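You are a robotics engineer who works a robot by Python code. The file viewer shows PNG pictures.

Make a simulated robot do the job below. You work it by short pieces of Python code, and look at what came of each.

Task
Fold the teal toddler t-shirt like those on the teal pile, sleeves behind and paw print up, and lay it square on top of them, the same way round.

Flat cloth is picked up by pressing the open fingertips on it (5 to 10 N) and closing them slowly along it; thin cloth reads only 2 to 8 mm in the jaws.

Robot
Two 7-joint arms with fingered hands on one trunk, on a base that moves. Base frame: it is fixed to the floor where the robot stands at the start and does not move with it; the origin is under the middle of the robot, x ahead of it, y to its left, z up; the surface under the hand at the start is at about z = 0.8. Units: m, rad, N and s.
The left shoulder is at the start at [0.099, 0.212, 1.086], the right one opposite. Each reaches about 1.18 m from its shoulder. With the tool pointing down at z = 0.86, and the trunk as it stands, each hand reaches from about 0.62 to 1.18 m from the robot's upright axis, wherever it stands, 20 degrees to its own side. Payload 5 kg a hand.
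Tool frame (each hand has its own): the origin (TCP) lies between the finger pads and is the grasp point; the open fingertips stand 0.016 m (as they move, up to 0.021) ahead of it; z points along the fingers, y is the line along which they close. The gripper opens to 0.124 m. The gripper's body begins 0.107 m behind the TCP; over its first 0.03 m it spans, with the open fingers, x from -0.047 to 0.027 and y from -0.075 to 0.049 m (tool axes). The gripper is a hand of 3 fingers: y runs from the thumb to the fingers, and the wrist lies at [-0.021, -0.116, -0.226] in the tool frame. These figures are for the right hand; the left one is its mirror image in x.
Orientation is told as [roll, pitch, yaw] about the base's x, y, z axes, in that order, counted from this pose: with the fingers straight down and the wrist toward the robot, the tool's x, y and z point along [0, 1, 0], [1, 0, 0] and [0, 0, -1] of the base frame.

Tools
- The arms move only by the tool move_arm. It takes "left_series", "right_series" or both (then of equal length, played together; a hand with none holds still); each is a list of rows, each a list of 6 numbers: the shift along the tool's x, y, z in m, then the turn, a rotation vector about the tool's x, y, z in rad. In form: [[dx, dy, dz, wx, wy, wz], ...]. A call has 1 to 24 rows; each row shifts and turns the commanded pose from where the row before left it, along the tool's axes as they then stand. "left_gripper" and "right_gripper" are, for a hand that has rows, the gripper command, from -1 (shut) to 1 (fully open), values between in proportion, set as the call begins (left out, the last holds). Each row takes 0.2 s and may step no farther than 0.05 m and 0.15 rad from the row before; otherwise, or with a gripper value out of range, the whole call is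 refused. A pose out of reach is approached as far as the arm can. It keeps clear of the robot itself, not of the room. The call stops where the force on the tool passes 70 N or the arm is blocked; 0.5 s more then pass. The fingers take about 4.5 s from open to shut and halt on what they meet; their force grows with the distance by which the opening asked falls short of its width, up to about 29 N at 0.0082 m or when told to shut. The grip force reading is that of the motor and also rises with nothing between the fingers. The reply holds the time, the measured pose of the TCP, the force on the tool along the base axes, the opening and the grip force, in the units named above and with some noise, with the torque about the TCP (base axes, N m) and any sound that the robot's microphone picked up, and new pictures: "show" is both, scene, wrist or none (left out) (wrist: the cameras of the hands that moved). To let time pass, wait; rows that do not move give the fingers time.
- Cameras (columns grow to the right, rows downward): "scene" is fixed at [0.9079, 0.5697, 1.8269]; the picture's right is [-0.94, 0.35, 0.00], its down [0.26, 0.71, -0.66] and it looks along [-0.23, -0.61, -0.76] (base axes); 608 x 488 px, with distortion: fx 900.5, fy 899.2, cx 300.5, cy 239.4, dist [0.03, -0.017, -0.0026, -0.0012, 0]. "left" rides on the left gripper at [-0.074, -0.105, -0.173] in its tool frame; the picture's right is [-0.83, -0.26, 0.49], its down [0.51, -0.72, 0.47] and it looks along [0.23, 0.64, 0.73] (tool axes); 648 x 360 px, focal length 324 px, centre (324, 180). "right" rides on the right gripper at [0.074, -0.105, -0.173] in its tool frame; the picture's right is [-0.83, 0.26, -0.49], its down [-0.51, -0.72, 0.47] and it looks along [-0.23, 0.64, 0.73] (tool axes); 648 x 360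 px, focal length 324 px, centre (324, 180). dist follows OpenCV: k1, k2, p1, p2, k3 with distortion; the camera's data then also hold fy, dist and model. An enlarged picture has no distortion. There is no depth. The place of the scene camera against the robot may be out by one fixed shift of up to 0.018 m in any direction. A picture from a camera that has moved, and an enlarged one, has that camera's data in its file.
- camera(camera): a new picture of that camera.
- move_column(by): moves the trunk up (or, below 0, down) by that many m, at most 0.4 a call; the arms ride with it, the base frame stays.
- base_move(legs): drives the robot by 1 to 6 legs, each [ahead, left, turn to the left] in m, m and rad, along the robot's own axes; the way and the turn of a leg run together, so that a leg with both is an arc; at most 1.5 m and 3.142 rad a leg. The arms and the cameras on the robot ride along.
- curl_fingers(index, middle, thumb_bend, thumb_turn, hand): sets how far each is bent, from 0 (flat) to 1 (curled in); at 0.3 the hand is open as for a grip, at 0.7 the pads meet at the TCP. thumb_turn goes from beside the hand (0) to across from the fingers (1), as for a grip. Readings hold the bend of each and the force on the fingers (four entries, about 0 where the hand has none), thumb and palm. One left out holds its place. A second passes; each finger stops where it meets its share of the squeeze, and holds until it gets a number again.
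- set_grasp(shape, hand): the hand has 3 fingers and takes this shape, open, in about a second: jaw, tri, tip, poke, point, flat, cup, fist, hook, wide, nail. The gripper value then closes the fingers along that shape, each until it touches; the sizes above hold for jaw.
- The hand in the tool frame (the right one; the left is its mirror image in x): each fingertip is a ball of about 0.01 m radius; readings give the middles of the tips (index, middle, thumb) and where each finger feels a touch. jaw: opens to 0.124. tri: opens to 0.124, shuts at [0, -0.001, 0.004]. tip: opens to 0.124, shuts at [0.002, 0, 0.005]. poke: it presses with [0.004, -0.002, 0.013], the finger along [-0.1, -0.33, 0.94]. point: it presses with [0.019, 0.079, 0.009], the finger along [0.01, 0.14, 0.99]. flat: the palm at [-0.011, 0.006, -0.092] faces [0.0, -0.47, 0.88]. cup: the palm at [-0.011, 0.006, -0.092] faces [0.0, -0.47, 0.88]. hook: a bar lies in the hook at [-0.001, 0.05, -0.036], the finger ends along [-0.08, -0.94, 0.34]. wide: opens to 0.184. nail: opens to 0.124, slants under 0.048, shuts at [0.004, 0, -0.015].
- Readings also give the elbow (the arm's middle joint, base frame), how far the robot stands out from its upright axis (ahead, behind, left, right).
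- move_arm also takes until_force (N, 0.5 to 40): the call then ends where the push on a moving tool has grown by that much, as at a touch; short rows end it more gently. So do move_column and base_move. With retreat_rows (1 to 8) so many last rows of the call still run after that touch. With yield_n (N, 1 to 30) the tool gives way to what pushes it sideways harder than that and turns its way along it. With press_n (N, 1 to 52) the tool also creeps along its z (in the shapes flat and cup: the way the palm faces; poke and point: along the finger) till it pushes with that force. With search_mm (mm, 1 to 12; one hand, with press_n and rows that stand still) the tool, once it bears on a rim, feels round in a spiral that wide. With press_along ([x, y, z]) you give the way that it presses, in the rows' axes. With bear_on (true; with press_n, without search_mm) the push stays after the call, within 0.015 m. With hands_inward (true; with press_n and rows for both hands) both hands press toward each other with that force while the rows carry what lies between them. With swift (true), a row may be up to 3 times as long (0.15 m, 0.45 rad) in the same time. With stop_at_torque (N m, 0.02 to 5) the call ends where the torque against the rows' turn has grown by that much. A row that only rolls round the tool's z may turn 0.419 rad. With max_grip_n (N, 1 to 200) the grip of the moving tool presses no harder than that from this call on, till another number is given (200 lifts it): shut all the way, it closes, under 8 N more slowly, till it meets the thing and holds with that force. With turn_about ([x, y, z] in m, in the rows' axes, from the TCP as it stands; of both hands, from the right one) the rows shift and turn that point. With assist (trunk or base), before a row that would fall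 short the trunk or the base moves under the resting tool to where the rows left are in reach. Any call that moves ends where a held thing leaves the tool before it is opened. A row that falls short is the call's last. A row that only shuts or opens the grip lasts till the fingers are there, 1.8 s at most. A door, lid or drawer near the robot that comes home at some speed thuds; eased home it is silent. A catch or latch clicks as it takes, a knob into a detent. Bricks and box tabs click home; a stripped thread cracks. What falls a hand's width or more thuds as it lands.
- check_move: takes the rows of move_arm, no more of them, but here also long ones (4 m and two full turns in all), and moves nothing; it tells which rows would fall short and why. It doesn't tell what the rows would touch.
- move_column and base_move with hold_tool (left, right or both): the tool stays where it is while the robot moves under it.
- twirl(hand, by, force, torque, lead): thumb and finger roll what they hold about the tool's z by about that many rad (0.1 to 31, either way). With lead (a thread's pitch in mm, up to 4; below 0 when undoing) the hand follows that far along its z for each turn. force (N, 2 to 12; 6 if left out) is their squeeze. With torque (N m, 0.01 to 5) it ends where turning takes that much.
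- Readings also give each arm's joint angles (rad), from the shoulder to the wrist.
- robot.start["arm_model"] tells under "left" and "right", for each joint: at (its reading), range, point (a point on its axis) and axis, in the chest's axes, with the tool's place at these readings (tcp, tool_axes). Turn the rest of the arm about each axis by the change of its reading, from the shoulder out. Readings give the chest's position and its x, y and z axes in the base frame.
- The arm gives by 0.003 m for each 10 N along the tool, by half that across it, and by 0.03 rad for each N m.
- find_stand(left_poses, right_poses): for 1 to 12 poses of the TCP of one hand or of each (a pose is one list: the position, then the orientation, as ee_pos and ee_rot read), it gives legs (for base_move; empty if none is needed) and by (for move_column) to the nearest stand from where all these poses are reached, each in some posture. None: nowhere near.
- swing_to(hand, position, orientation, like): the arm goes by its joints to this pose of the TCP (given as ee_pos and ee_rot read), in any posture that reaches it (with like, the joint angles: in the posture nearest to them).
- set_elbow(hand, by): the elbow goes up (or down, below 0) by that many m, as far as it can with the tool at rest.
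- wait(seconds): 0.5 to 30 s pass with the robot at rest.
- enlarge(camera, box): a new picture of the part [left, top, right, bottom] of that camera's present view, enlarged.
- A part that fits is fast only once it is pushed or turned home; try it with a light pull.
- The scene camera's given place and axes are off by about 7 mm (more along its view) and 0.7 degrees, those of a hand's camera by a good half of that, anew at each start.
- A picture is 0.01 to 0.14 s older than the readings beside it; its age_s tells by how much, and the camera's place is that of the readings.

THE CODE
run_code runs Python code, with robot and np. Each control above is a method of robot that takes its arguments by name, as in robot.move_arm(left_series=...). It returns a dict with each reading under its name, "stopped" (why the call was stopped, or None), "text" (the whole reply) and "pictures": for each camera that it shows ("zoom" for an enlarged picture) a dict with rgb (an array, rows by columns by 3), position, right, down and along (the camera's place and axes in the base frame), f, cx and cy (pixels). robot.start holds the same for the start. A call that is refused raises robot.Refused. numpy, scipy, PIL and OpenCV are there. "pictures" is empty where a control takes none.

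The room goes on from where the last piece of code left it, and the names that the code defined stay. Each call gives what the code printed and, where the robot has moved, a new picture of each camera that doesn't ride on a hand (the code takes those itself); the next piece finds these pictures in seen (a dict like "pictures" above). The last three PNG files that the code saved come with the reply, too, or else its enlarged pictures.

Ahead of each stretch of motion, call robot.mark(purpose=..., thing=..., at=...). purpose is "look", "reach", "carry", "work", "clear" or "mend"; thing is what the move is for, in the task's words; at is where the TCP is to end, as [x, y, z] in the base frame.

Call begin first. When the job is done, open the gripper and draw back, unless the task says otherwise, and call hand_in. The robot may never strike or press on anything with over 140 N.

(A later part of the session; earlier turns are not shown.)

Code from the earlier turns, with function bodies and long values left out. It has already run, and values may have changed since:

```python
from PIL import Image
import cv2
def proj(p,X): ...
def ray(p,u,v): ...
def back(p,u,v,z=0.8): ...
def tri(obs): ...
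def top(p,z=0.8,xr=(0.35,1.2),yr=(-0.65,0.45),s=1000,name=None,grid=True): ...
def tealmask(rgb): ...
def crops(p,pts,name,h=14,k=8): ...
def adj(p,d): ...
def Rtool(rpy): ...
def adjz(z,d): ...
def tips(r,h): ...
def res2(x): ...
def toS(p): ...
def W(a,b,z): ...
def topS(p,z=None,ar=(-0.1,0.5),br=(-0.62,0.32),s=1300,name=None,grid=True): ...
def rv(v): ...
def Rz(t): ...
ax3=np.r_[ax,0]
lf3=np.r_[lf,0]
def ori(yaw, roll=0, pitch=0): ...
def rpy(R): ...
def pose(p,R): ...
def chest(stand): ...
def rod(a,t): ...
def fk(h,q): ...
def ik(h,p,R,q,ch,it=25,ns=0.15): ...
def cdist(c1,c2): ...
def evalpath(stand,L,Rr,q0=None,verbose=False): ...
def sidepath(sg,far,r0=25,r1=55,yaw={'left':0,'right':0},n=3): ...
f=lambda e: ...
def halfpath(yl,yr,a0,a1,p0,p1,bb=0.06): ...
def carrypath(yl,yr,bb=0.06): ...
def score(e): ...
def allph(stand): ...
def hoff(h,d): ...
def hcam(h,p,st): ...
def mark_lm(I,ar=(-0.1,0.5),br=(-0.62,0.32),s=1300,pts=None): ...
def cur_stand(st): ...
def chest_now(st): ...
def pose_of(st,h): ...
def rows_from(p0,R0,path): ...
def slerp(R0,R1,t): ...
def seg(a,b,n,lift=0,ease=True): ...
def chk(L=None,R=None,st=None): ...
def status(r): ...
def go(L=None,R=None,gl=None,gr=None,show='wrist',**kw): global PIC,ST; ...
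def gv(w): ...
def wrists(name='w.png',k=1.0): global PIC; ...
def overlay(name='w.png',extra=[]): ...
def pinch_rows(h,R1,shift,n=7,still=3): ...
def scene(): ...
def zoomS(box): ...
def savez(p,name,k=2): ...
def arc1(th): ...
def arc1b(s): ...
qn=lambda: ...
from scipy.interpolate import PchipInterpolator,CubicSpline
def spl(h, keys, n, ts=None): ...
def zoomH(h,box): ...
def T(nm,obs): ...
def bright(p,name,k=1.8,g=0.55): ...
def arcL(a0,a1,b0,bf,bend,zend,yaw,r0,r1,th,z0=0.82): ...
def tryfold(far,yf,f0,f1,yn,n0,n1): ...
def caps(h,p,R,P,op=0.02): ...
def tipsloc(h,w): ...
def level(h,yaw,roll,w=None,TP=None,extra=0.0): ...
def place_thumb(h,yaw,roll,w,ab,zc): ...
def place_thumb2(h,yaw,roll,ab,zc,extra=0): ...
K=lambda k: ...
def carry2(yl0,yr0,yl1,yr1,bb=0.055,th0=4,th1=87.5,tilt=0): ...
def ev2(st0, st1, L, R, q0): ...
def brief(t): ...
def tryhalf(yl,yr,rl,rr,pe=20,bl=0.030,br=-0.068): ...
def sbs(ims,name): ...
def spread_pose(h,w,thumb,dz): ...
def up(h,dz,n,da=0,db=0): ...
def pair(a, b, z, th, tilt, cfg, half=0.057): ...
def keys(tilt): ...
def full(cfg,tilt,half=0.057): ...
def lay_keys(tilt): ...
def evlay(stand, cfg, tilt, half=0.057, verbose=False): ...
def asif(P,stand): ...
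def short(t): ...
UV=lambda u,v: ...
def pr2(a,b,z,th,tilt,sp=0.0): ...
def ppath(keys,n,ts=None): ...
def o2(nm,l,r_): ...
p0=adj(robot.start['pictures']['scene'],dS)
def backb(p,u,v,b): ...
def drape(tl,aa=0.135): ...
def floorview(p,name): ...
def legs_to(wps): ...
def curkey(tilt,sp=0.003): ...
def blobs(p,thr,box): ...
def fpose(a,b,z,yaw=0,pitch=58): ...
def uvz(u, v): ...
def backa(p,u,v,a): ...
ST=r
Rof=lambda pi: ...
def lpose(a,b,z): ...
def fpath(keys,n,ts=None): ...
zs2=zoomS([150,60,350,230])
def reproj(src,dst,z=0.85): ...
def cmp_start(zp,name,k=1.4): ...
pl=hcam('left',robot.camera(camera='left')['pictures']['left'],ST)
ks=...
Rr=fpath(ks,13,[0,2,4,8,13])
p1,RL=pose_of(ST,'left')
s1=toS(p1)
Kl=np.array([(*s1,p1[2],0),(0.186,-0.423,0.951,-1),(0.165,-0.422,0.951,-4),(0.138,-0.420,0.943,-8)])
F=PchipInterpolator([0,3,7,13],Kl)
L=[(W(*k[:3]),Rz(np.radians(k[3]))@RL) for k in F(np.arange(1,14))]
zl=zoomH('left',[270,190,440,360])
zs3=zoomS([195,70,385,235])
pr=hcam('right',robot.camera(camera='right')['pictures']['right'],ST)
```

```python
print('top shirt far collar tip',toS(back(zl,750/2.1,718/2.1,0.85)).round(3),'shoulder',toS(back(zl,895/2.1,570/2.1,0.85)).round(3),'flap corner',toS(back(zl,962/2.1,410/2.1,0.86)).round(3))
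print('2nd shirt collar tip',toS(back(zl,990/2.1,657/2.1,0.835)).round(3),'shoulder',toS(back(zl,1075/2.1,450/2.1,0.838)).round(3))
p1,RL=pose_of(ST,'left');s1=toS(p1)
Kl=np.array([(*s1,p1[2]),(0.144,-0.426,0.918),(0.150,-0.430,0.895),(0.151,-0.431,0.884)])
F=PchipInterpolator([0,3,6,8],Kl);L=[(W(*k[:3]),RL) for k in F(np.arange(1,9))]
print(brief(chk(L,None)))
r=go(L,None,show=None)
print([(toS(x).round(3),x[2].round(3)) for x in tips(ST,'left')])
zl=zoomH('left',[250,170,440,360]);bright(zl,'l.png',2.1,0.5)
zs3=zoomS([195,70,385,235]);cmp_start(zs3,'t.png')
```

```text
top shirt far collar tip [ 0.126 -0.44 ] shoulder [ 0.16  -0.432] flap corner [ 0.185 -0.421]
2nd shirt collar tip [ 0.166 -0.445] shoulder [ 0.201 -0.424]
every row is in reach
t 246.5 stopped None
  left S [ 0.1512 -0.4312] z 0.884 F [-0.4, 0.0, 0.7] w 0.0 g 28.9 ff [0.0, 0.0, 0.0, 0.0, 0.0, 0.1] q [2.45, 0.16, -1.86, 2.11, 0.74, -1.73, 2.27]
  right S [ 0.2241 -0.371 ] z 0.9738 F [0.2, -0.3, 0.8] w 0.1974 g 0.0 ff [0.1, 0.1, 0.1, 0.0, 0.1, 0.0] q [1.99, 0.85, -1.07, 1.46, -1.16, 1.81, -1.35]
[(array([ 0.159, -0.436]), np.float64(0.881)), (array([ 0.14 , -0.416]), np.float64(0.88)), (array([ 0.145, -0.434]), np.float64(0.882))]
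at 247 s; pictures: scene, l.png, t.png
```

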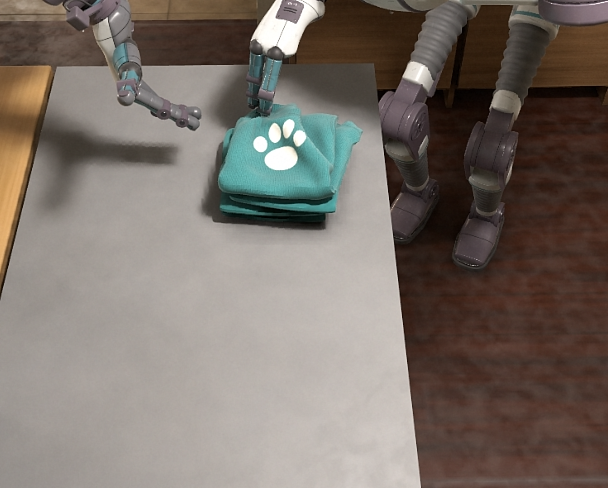

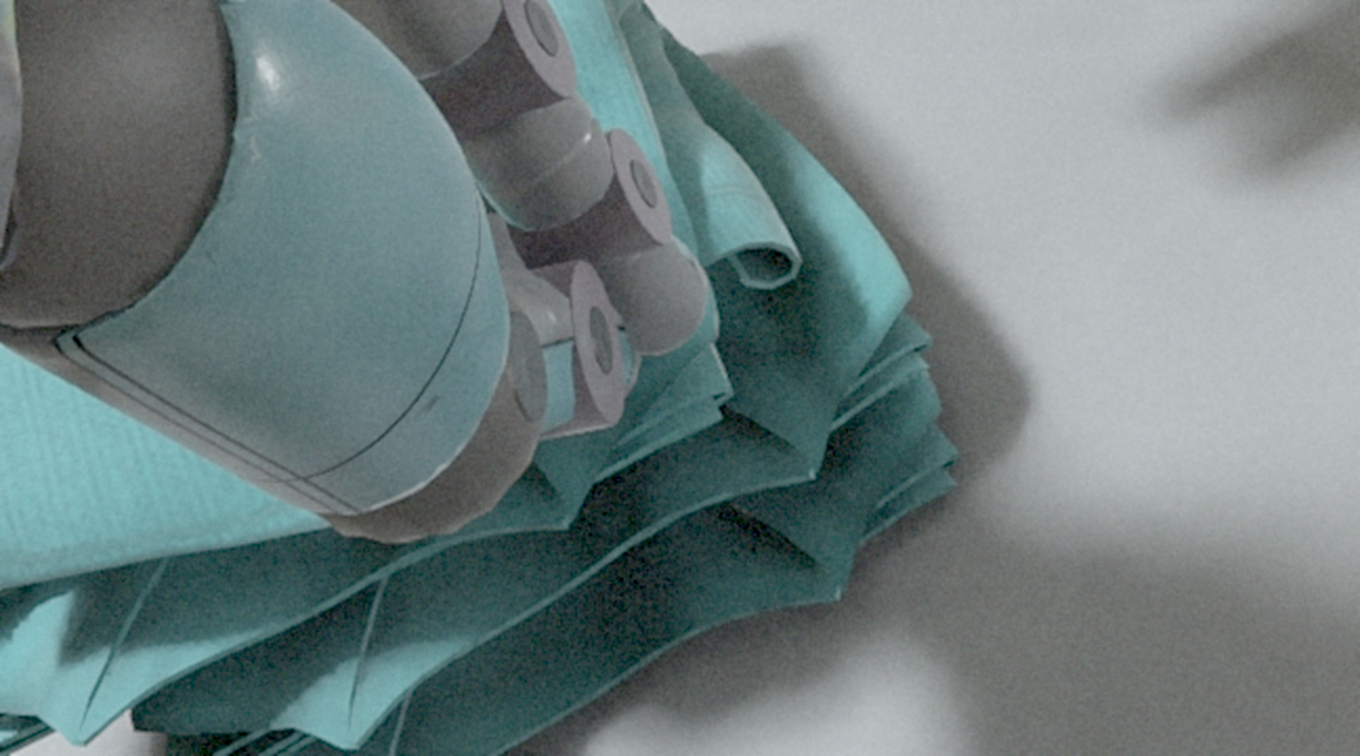

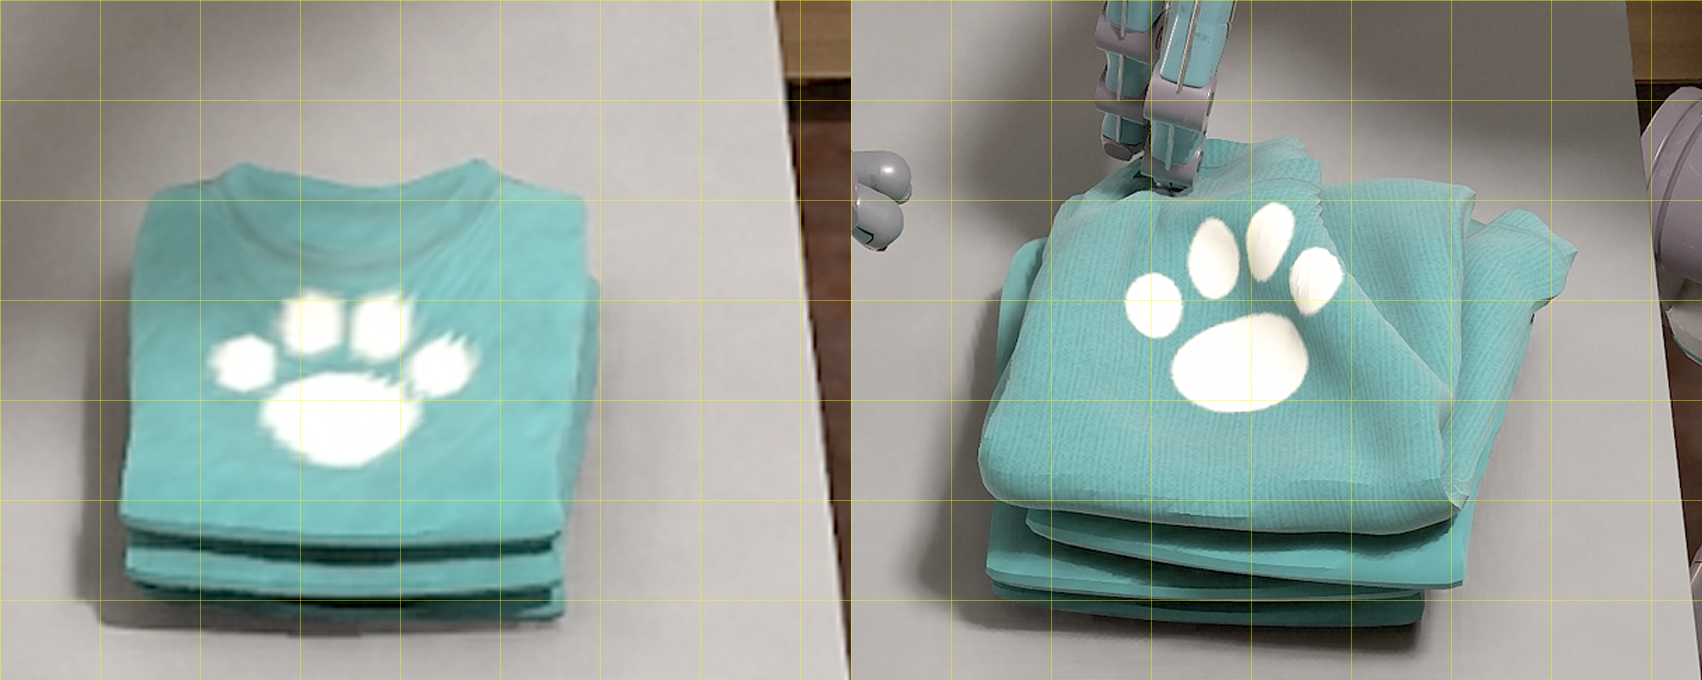

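```python
p1,RL=pose_of(ST,'left')
p2=p1+ax3*0.007-lf3*0.005
r=go(seg((p1,RL),(p2,RL),2),None,show=None)
p2,RL=pose_of(ST,'left')
L=[(p2,RL),(p2-lf3*0.002,RL),(p2-lf3*0.005+[0,0,0.002],RL),(p2-lf3*0.008+[0,0,0.005],RL),(p2-lf3*0.011+[0,0,0.012],RL),(p2-lf3*0.013+[0,0,0.026],RL),(p2-lf3*0.014+[0,0,0.045]-ax3*0.004,RL),(p2-lf3*0.012+[0,0,0.062]-ax3*0.02,RL),(p2-lf3*0.008+[0,0,0.07]-ax3*0.05,RL),(p2-lf3*0.002+[0,0,0.072]-ax3*0.09,RL),(p2+lf3*0.004+[0,0,0.072]-ax3*0.125,RL),(p2+lf3*0.008+[0,0,0.072]-ax3*0.15,RL)]
print(brief(chk(L,None)))
robot.mark(purpose='mend',thing='teal pile',at=[float(x) for x in L[-1][0]])
r=go(L,None,gl=gv(0.034),show=None)
pl=hcam('left',robot.camera(camera='left')['pictures']['left'],ST);bright(pl,'l.png',2,0.6)
zs3=zoomS([195,70,385,235]);cmp_start(zs3,'t.png')
pr=hcam('right',robot.camera(camera='right')['pictures']['right'],ST);bright(pr,'r.png',2,0.6)
```

```text
t 247.5 stopped None
  left S [ 0.1584 -0.4359] z 0.8842 F [-0.5, 0.1, 0.6] w 0.0 g 29.2 ff [0.1, 0.0, 0.1, 0.1, 0.1, 0.0] q [2.44, 0.14, -1.85, 2.09, 0.75, -1.74, 2.27]
  right S [ 0.2242 -0.3711] z 0.9739 F [0.2, -0.4, 0.9] w 0.1974 g 0.1 ff [0.0, 0.1, 0.0, 0.0, 0.0, 0.1] q [1.99, 0.85, -1.07, 1.46, -1.16, 1.81, -1.35]
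every row is in reach
t 251.3 stopped None
  left S [ 0.0069 -0.4277] z 0.9558 F [-0.2, -0.1, -0.5] w 0.0343 g 0.1 ff [0.0, 0.1, 0.0, 0.1, 0.1, 0.1] q [2.56, 0.44, -1.79, 2.44, 0.83, -1.8, 2.25]
  right S [ 0.2237 -0.3713] z 0.9742 F [0.2, -0.1, 0.7] w 0.1974 g 0.2 ff [0.0, 0.1, 0.0, 0.1, 0.0, 0.0] q [1.99, 0.85, -1.07, 1.46, -1.16, 1.81, -1.35]
at 251 s; pictures: scene, l.png, t.png, r.png
```

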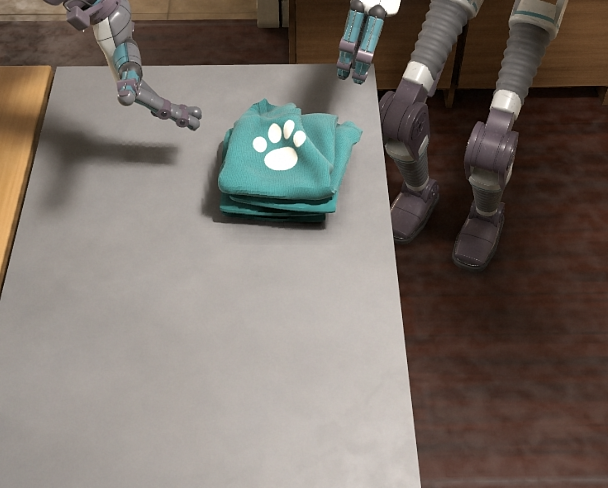

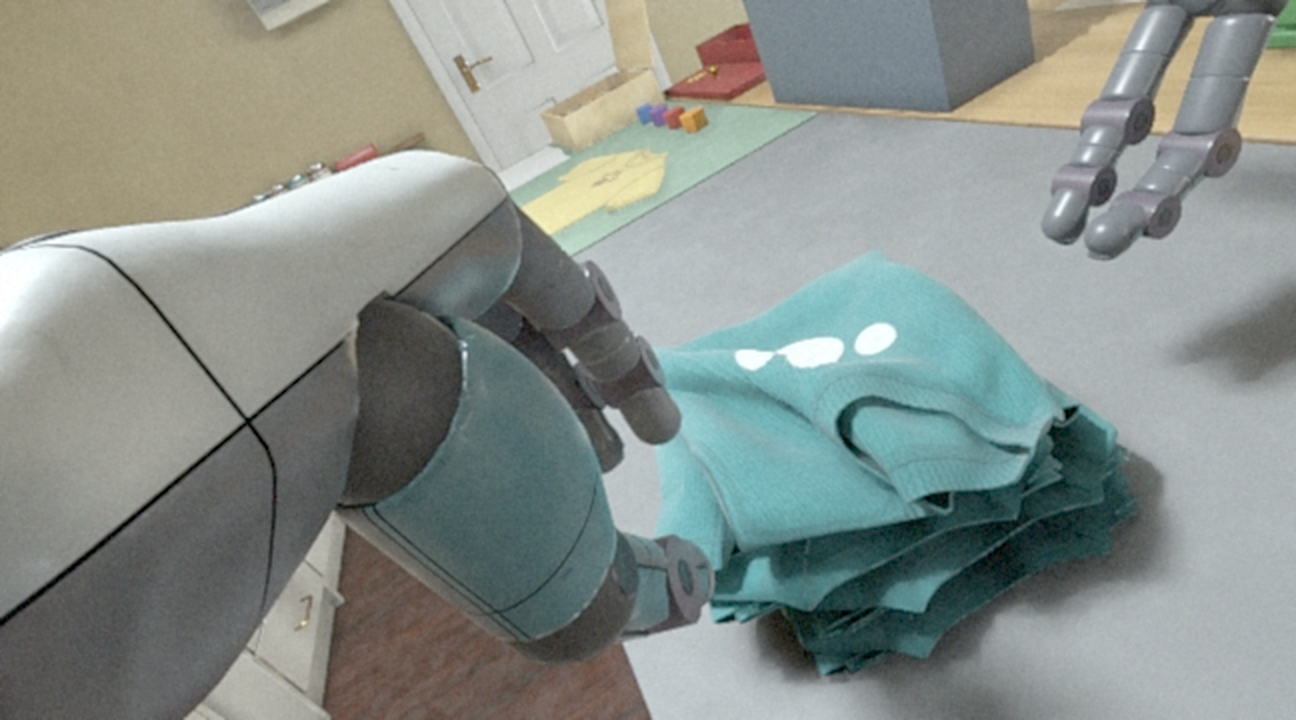

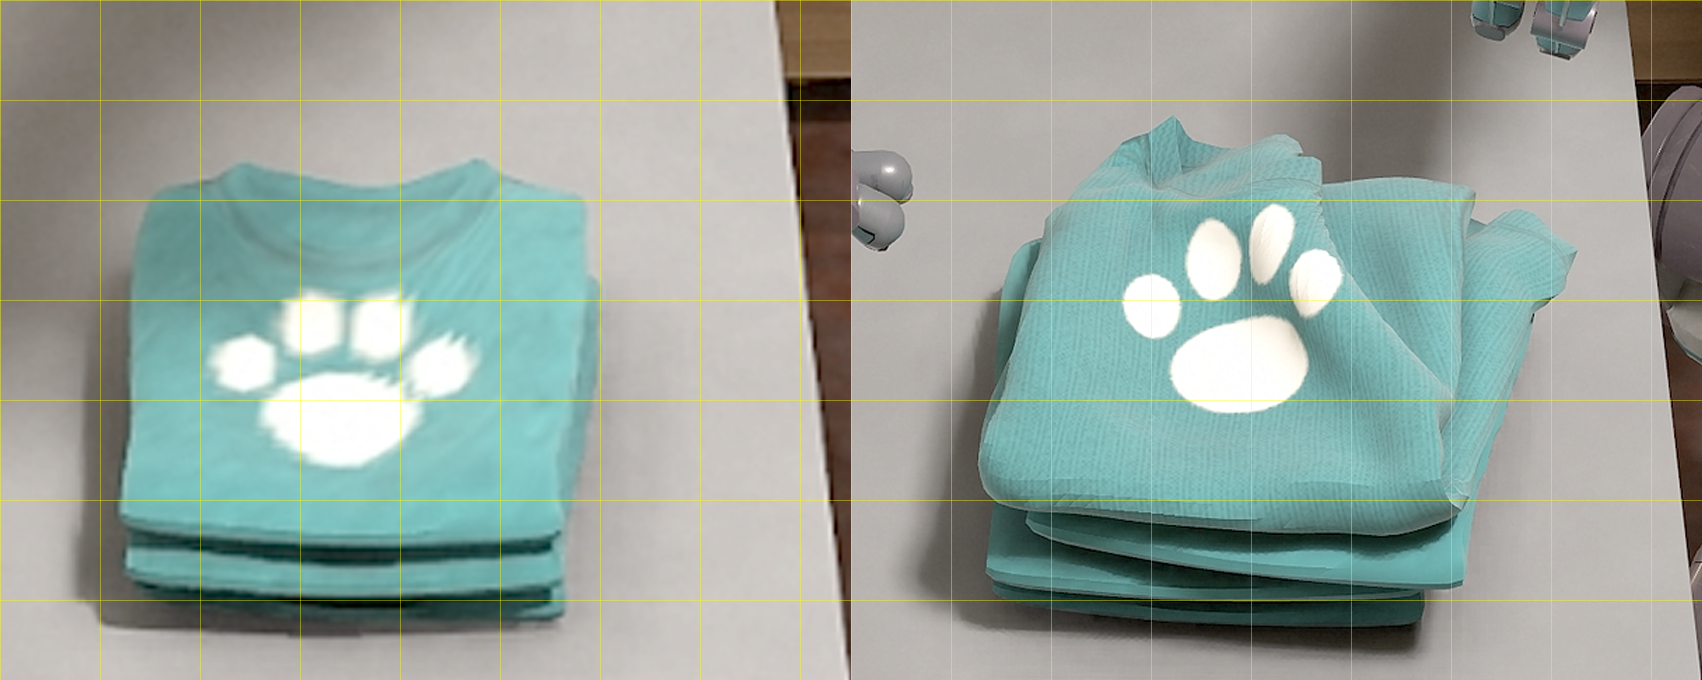

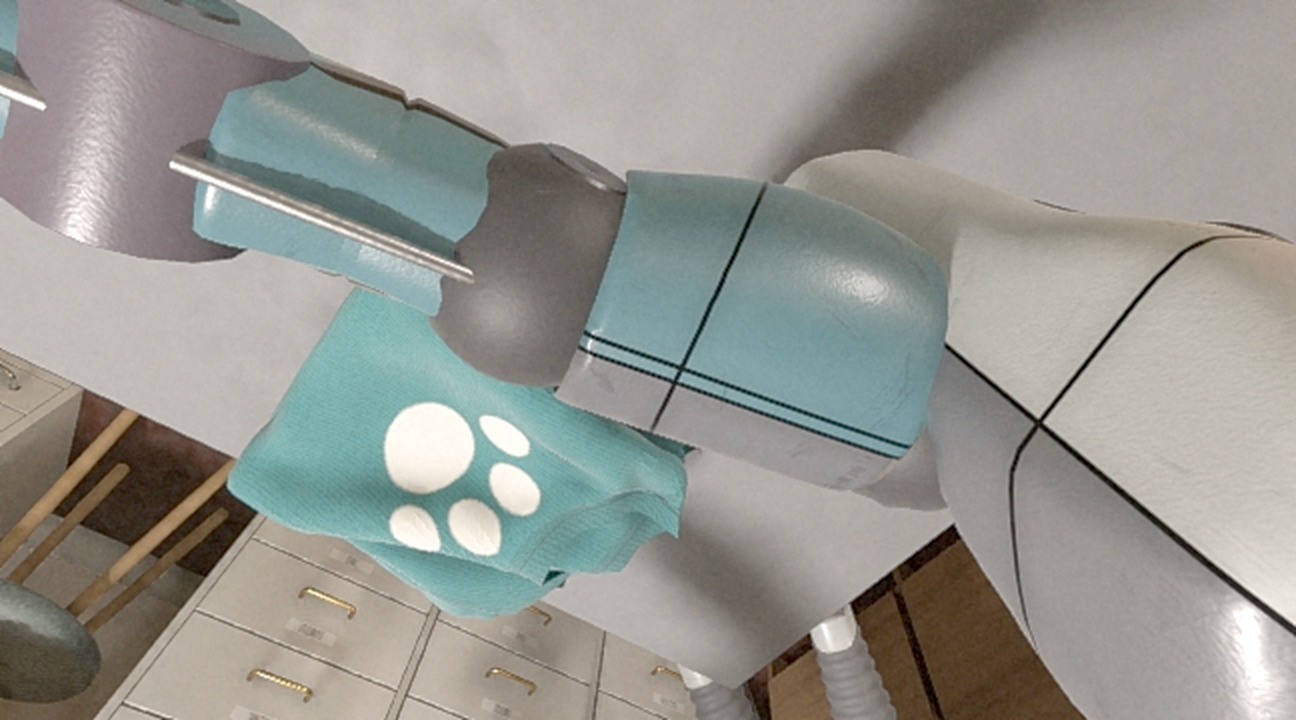

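```python
zl=zoomH('left',[310,110,590,350]);bright(zl,'l.png',2.1,0.6)
zs4=zoomS([205,90,375,230]);savez(zs4,'z.png',2)
def S3(u,v): return (zs3,(u-851)/1.4,v/1.4)
T('pad',[(pr,428/2,447/2),S3(1239,364)])
T('toe far',[(pl,876/2,338/2),(pr,504/2,435/2),S3(1151,306)])
T('toe mid far',[(pr,515/2,489/2),S3(1213,259)])
T('toe mid near',[(pr,475/2,527/2),S3(1272,243)])
T('toe near',[(pr,414/2,528/2),S3(1315,282)])
T('near shoulder',[(pl,738/2,549/2),S3(1473,193)])
T('far collar tip',[(pl,1021/2,482/2),(pr,678/2,537/2),S3(1174,117)])
T('near collar tip',[(pl,912/2,502/2),S3(1283,135)])
T('fold far',[(pl,872/2,252/2),S3(985,480)])
T('fold near',[(pr,228/2,482/2),S3(1465,497)])
T('hem near corner',[(pr,500/2,615/2),S3(1577,250)])
```

```text
pad [ 0.113 -0.308] 0.885 [[-0.1, -0.3], [0.3, -0.6]]
toe far [ 0.146 -0.336] 0.887 [[-2.8, 0.2], [1.9, -0.7], [-2.2, -1.0]]
toe mid far [ 0.122 -0.354] 0.893 [[-0.1, -0.3], [0.2, -0.6]]
toe mid near [ 0.101 -0.346] 0.906 [[-0.0, 0.0], [-0.1, 0.0]]
toe near [ 0.086 -0.322] 0.91 [[-0.0, 0.2], [-0.2, 0.2]]
near shoulder [ 0.026 -0.401] 0.88 [[-0.0, 0.1], [-0.2, -0.1]]
far collar tip [ 0.132 -0.446] 0.878 [[3.9, -4.2], [1.1, -0.9], [9.3, 2.7]]
near collar tip [ 0.094 -0.431] 0.882 [[2.6, -1.6], [4.2, 1.3]]
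fold far [ 0.205 -0.256] 0.882 [[-1.8, 1.6], [-5.5, -2.8]]
fold near [ 0.037 -0.232] 0.893 [[-0.0, 0.4], [-0.5, 0.6]]
hem near corner [-0.016 -0.403] 0.855 [[-0.8, -3.5], [2.8, -8.0]]
at 251 s; pictures: l.png, z.png
```

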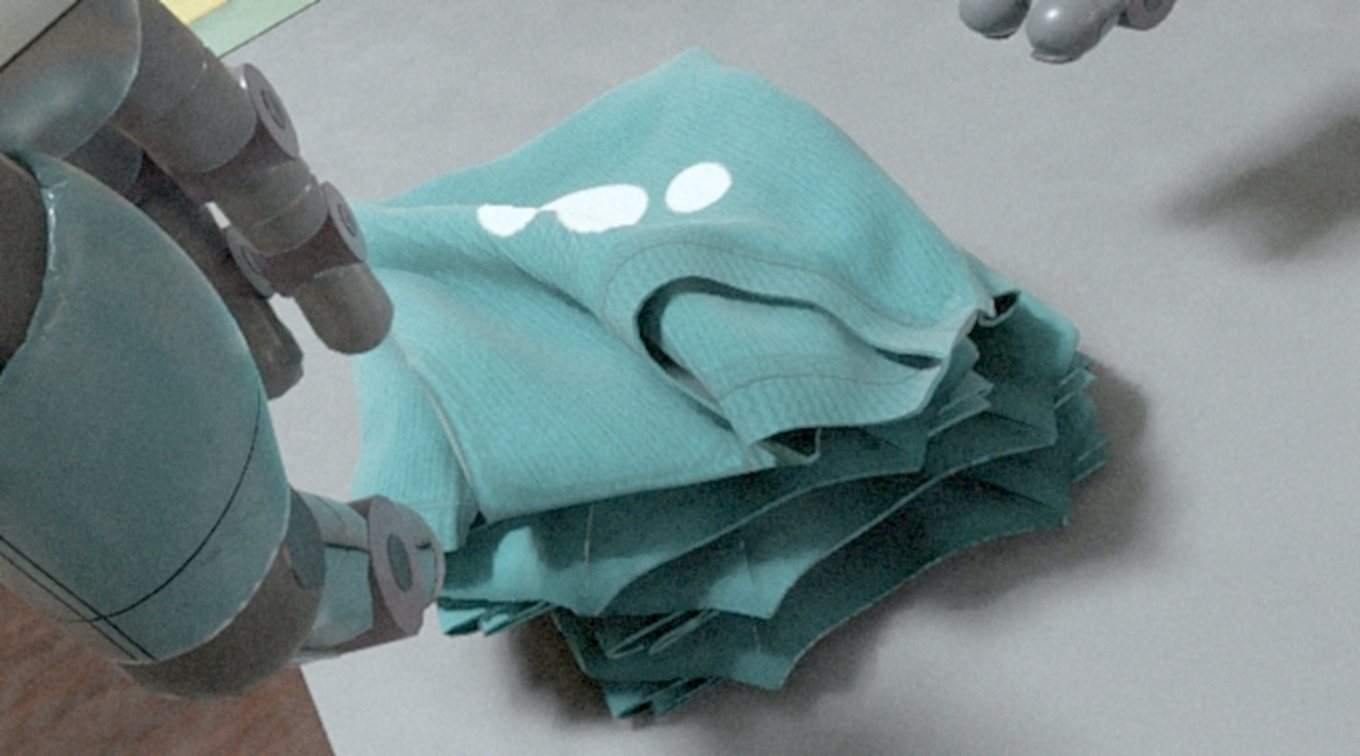

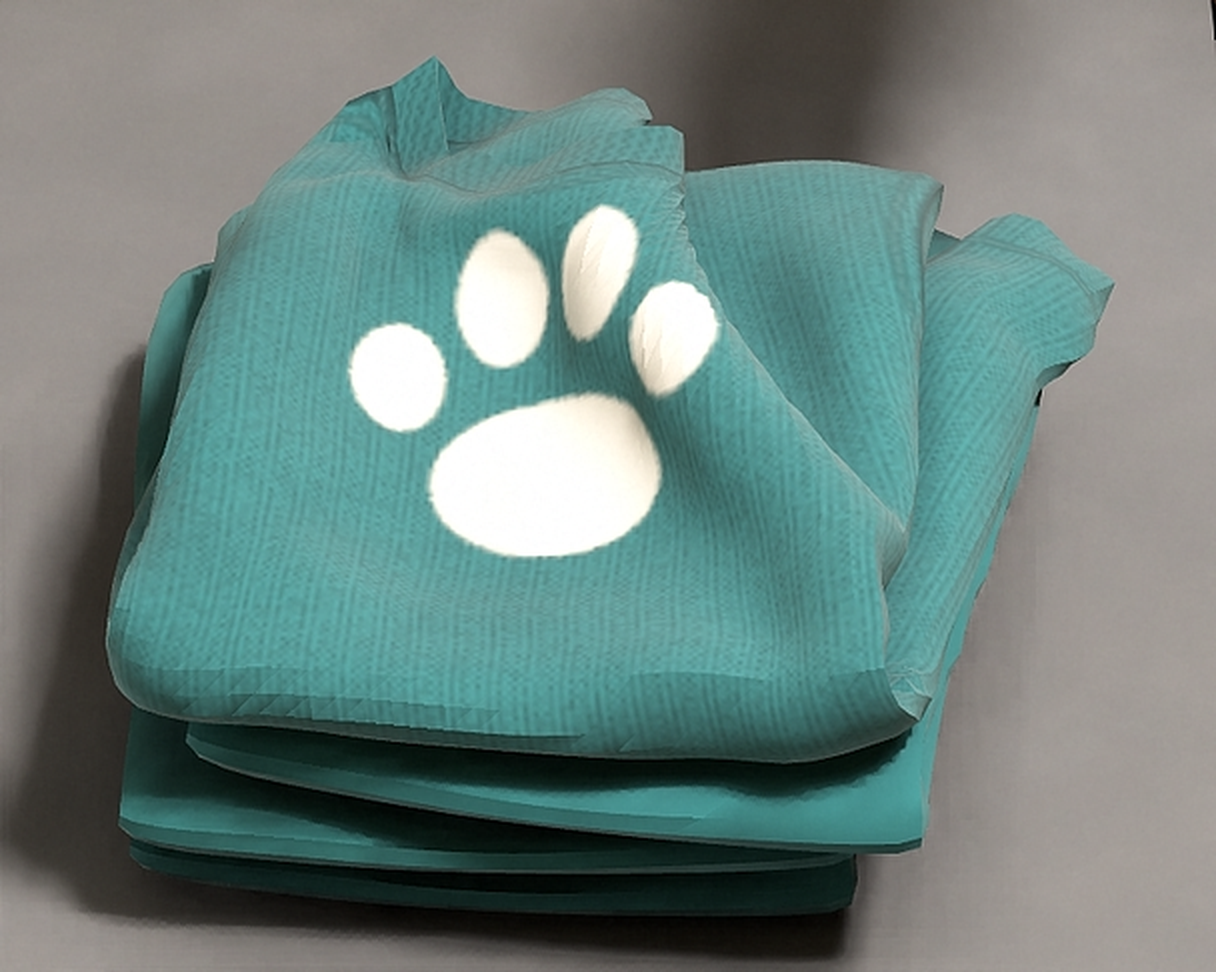

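```python
A=np.array([(0.208,-0.262),(0.053,-0.257),(0.170,-0.451),(0.204,-0.435)]);B=np.array([(0.189,-0.258),(0.036,-0.231),(0.126,-0.44),(0.160,-0.432)])
Ac,Bc=A-A.mean(0),B-B.mean(0);th=np.arctan2((Ac[:,0]*Bc[:,1]-Ac[:,1]*Bc[:,0]).sum(),(Ac*Bc).sum())
R2d=lambda t:np.array([[np.cos(t),-np.sin(t)],[np.sin(t),np.cos(t)]])
IC=np.linalg.solve(np.eye(2)-R2d(th),B.mean(0)-R2d(th)@A.mean(0));print(np.degrees(th),IC,(Ac@R2d(th).T-Bc).round(4))
wP=0.073;TPp=tipsloc('left',wP)
def push_pose(s,out=0.0,z=0.851):
    # s=1: as displaced, s=0: back in place
    c=[IC+R2d(th*s)@(np.array(x)-[out,0]-IC) for x in ((0.039,-0.284),(0.029,-0.377))]
    def res(x):
        R=Rz(np.radians(x[0]))@ori(0,-20,x[1]);d=R@(TPp[0]-TPp[2]);t=W(*c[0],0)-W(*c[1],0)
        return [np.cross(d,t)[2],d[2]]
    from scipy.optimize import fsolve
    x=fsolve(res,[80,0]);R=Rz(np.radians(x[0]))@ori(0,-20,x[1])
    return (W(*((c[0]+c[1])/2),z)-R@(TPp[0]+TPp[2])/2,R)
pre=push_pose(1,0.022)
for P_ in (pre,push_pose(1),push_pose(0)): print([(toS(x).round(3),x[2].round(3)) for x in TPp@P_[1].T+P_[0]])
p1,RL=pose_of(ST,'left')
L=seg((p1,RL),(pre[0]+[0,0,0.05]-ax3*0.005,pre[1]),6,ease=False)+seg((pre[0]+[0,0,0.05]-ax3*0.005,pre[1]),pre,4,ease=False)
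print(brief(chk(L+[push_pose(1),push_pose(0.5),push_pose(0)],None)))
robot.mark(purpose='mend',thing='teal pile',at=[float(x) for x in push_pose(0)[0]])
r=go(L,None,gl=gv(wP),show=None)
print([(toS(x).round(3),x[2].round(3)) for x in tips(ST,'left')])
pl=hcam('left',robot.camera(camera='left')['pictures']['left'],ST);bright(pl,'l.png',2,0.6)
zs4=zoomS([205,80,405,235]);savez(zs4,'z.png',2)
```

```text
-8.138621690011673 [ 0.22055959 -0.12787752] [[ 0.0001 -0.0009]
 [ 0.0004 -0.001 ]
 [-0.0012 -0.0006]
 [ 0.0007  0.0024]]
[(array([-0.003, -0.254]), np.float64(0.851)), (array([-0.025, -0.25 ]), np.float64(0.843)), (array([-0.026, -0.344]), np.float64(0.851))]
[(array([ 0.019, -0.257]), np.float64(0.851)), (array([-0.004, -0.253]), np.float64(0.843)), (array([-0.004, -0.347]), np.float64(0.851))]
[(array([ 0.039, -0.284]), np.float64(0.851)), (array([ 0.016, -0.283]), np.float64(0.843)), (array([ 0.029, -0.377]), np.float64(0.851))]
every row is in reach
t 253.8 stopped None
  left S [-0.0189 -0.2969] z 0.8535 F [-0.4, 0.0, -0.2] w 0.0707 g 0.1 ff [0.0, 0.0, 0.0, 0.0, 0.1, 0.0] q [2.34, 0.79, -1.81, 2.22, 0.85, -1.28, 2.04]
  right S [ 0.2236 -0.371 ] z 0.9736 F [0.1, 0.1, 0.9] w 0.1974 g 0.2 ff [0.0, 0.0, 0.0, 0.0, 0.0, 0.0] q [1.98, 0.85, -1.08, 1.46, -1.16, 1.8, -1.36]
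[(array([-0.001, -0.254]), np.float64(0.852)), (array([-0.025, -0.249]), np.float64(0.843)), (array([-0.025, -0.343]), np.float64(0.85))]
at 254 s; pictures: scene, l.png, z.png
```

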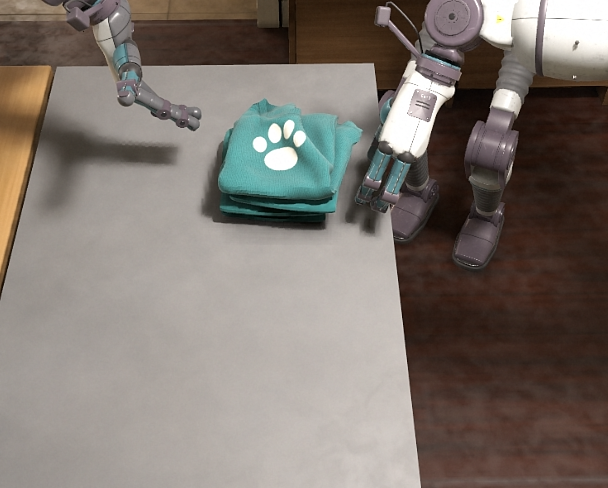

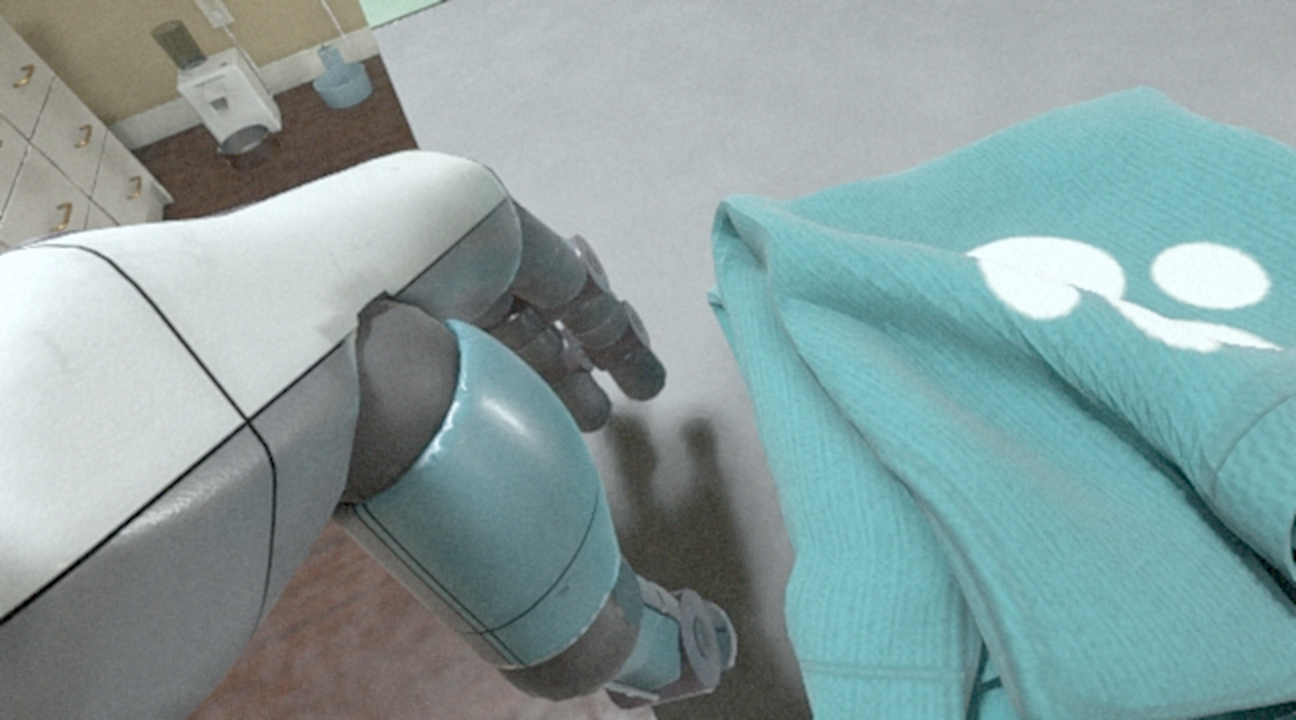

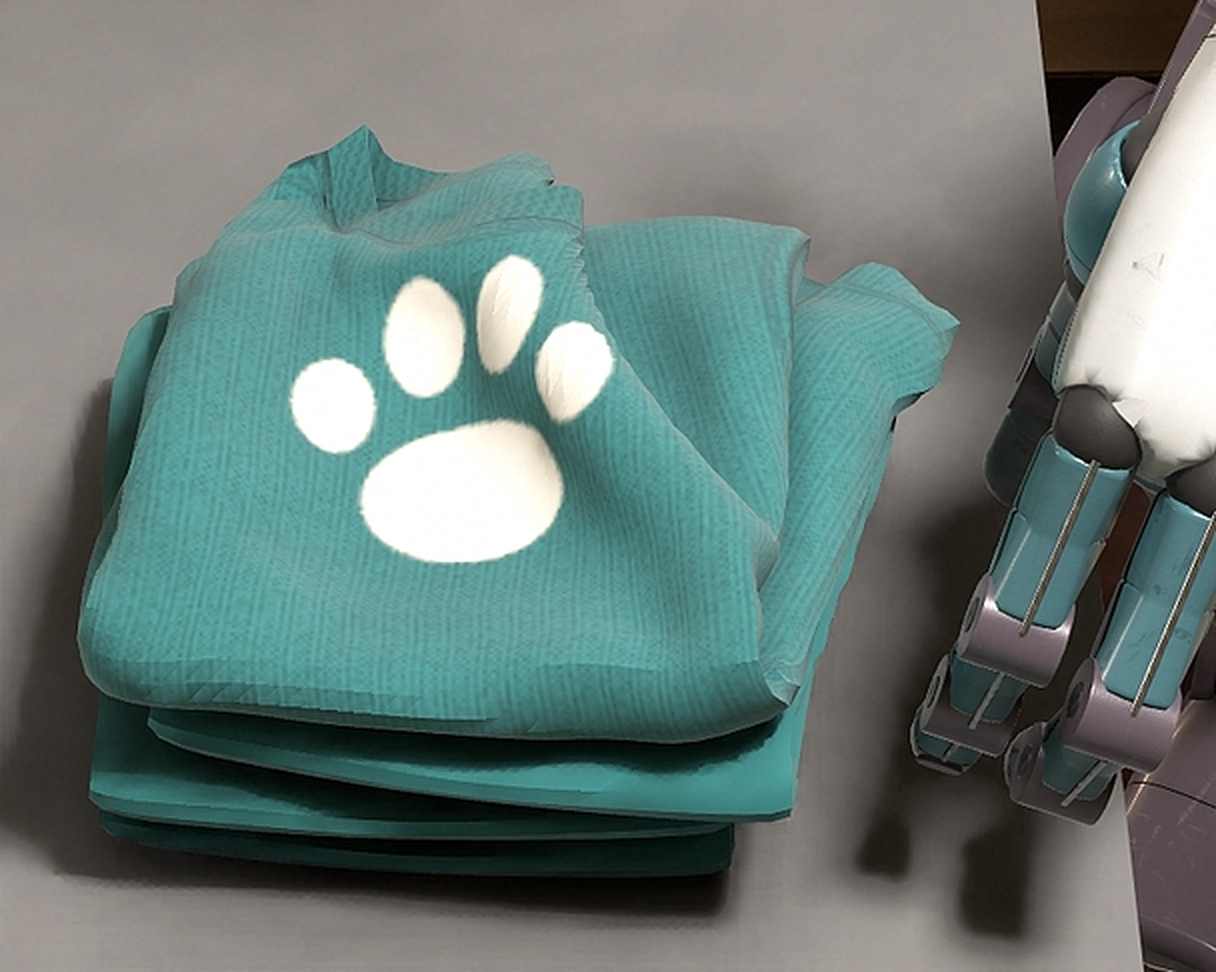

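```python
L=[push_pose(1,o) for o in (0.014,0.007,0.002)]+[push_pose(s) for s in (0.95,0.83,0.7,0.57,0.45)]
r=go(L,None,show=None,until_force=6)
print([(toS(x).round(3),x[2].round(3)) for x in tips(ST,'left')])
zs3=zoomS([195,70,385,235]);cmp_start(zs3,'t.png')
zs5=zoomS([205,165,355,235]);bright(zs5,'z.png',2,0.55)
```

```text
t 256.0 stopped None
  left S [ 0.0165 -0.3163] z 0.8542 F [-0.8, 0.7, -0.2] w 0.0721 g 0.0 ff [0.0, 0.0, 0.0, 0.1, 0.4, 0.1] q [2.33, 0.68, -1.79, 2.19, 0.85, -1.38, 2.17]
  right S [ 0.2238 -0.3708] z 0.9739 F [0.2, -0.2, 0.7] w 0.1974 g 0.1 ff [0.1, 0.1, 0.1, 0.1, 0.0, 0.0] q [1.98, 0.85, -1.08, 1.46, -1.16, 1.8, -1.36]
[(array([ 0.03 , -0.272]), np.float64(0.852)), (array([ 0.007, -0.269]), np.float64(0.843)), (array([ 0.014, -0.363]), np.float64(0.853))]
at 256 s; pictures: scene, t.png, z.png
```

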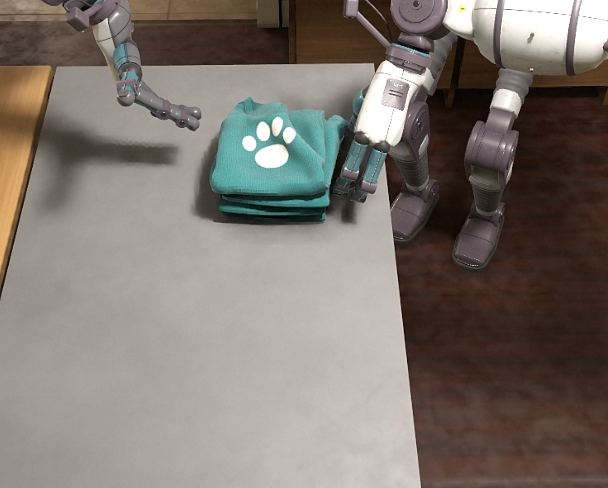

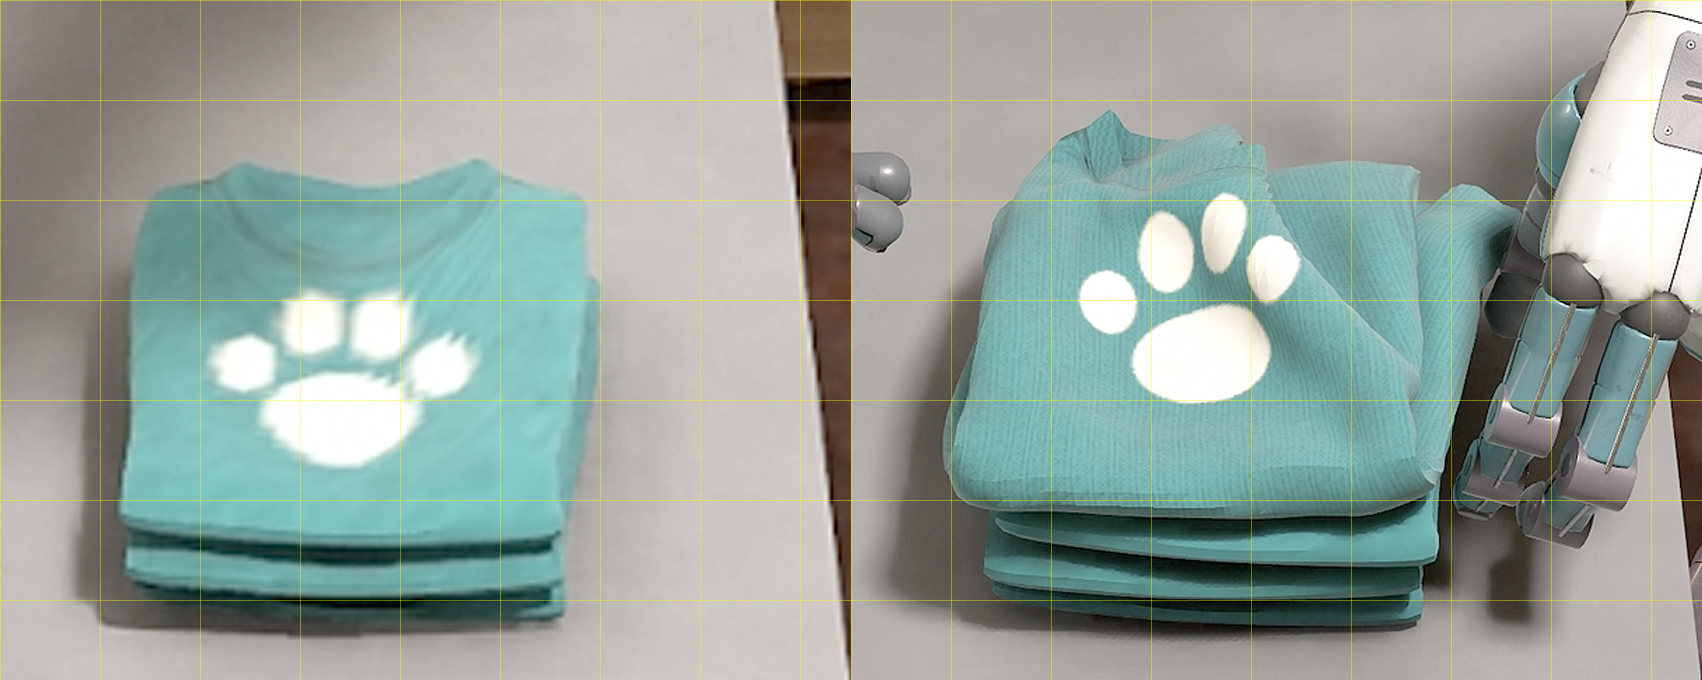

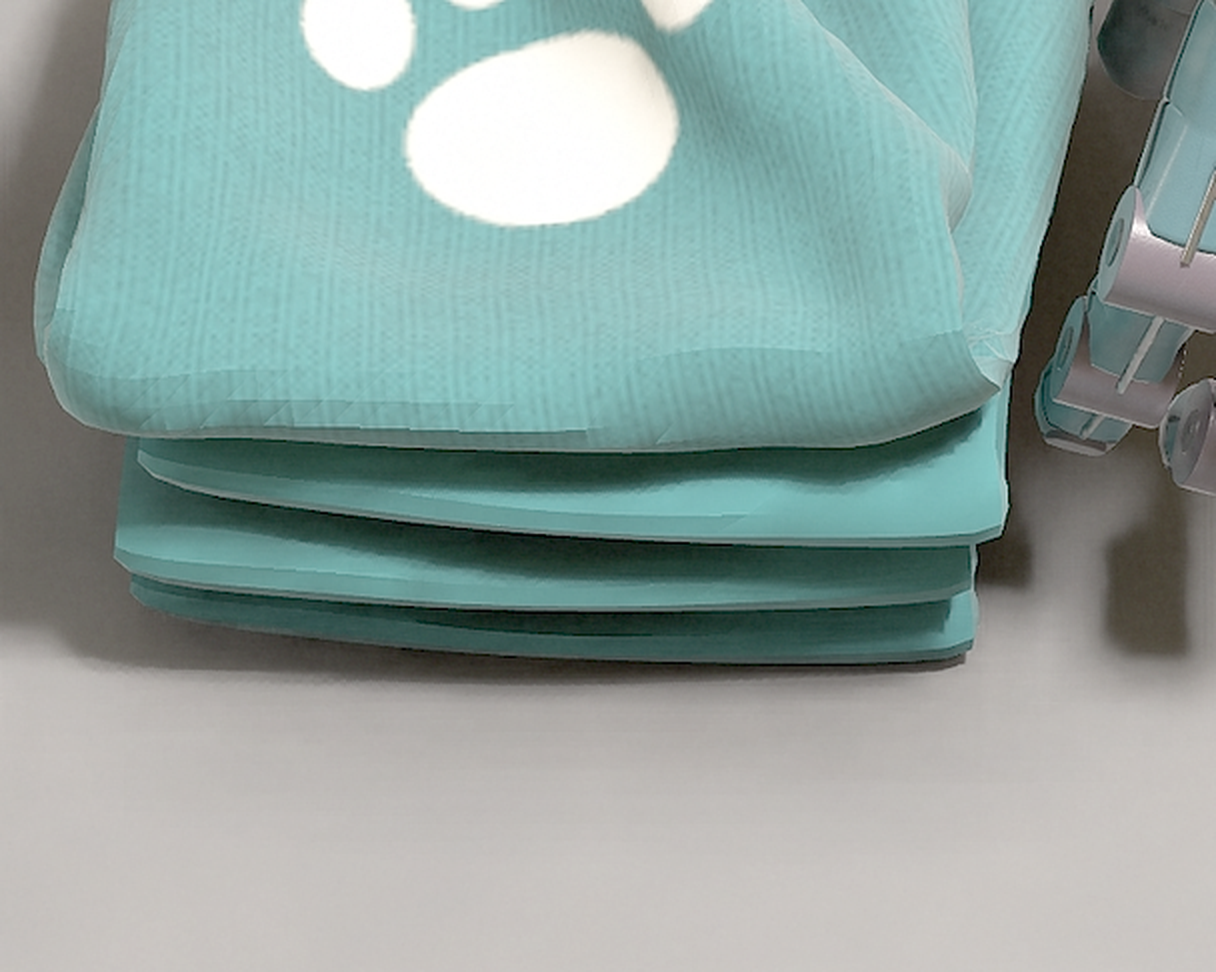

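```python
fc=toS(back(zs5,138/2,462/2,0.856));nc=toS(back(zs5,1002/2,532/2,0.853));print(fc.round(3),nc.round(3))
for s in (0.45,0.35,0.3,0.0): print(s,[(IC+R2d(th*s)@(x-IC)).round(3) for x in A[:2]])
# the same corners in the start picture
print(toS(back(p0,432/2,391/2,0.856)).round(3),toS(back(p0,645/2,398/2,0.853)).round(3))
print('2nd now',toS(back(zs5,115/2,550/2,0.838)).round(3),toS(back(zs5,972/2,585/2,0.835)).round(3),'start',toS(back(p0,435/2,418/2,0.838)).round(3),toS(back(p0,645/2,421/2,0.835)).round(3))
```

```text
[ 0.2   -0.258] [ 0.045 -0.241]
0.45 [array([ 0.199, -0.261]), array([ 0.045, -0.246])]
0.35 [array([ 0.201, -0.261]), array([ 0.047, -0.249])]
0.3 [array([ 0.202, -0.261]), array([ 0.048, -0.25 ])]
0.0 [array([ 0.208, -0.262]), array([ 0.053, -0.257])]
[ 0.209 -0.261] [ 0.054 -0.254]
2nd now [ 0.205 -0.253] [ 0.05  -0.244] start [ 0.208 -0.251] [ 0.053 -0.248]
at 256 s; pictures: none, as the robot has not moved
```

```python
L=[]
for s in (0.34,0.23,0.13,0.05,0.02):
    p_,R_=push_pose(s);L.append((p_-lf3*0.003*(0.45-s)/0.43,R_))
r=go(L,None,show=None,until_force=6)
zs3=zoomS([195,70,385,235]);cmp_start(zs3,'t.png')
zs5=zoomS([205,165,355,235]);bright(zs5,'z.png',2,0.55)
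pl=hcam('left',robot.camera(camera='left')['pictures']['left'],ST);bright(pl,'l.png',2,0.6)
```

```text
t 257.4 stopped None
  left S [ 0.0289 -0.3323] z 0.8531 F [-0.9, 0.5, 0.1] w 0.074 g 0.1 ff [0.3, 0.1, 0.1, 0.0, 0.3, 0.0] q [2.32, 0.62, -1.78, 2.19, 0.86, -1.46, 2.25]
  right S [ 0.2238 -0.3709] z 0.9741 F [0.2, -0.3, 0.8] w 0.1974 g 0.0 ff [0.1, 0.0, 0.0, 0.0, 0.1, 0.0] q [1.98, 0.85, -1.08, 1.46, -1.16, 1.8, -1.36]
at 257 s; pictures: scene, t.png, z.png, l.png
```

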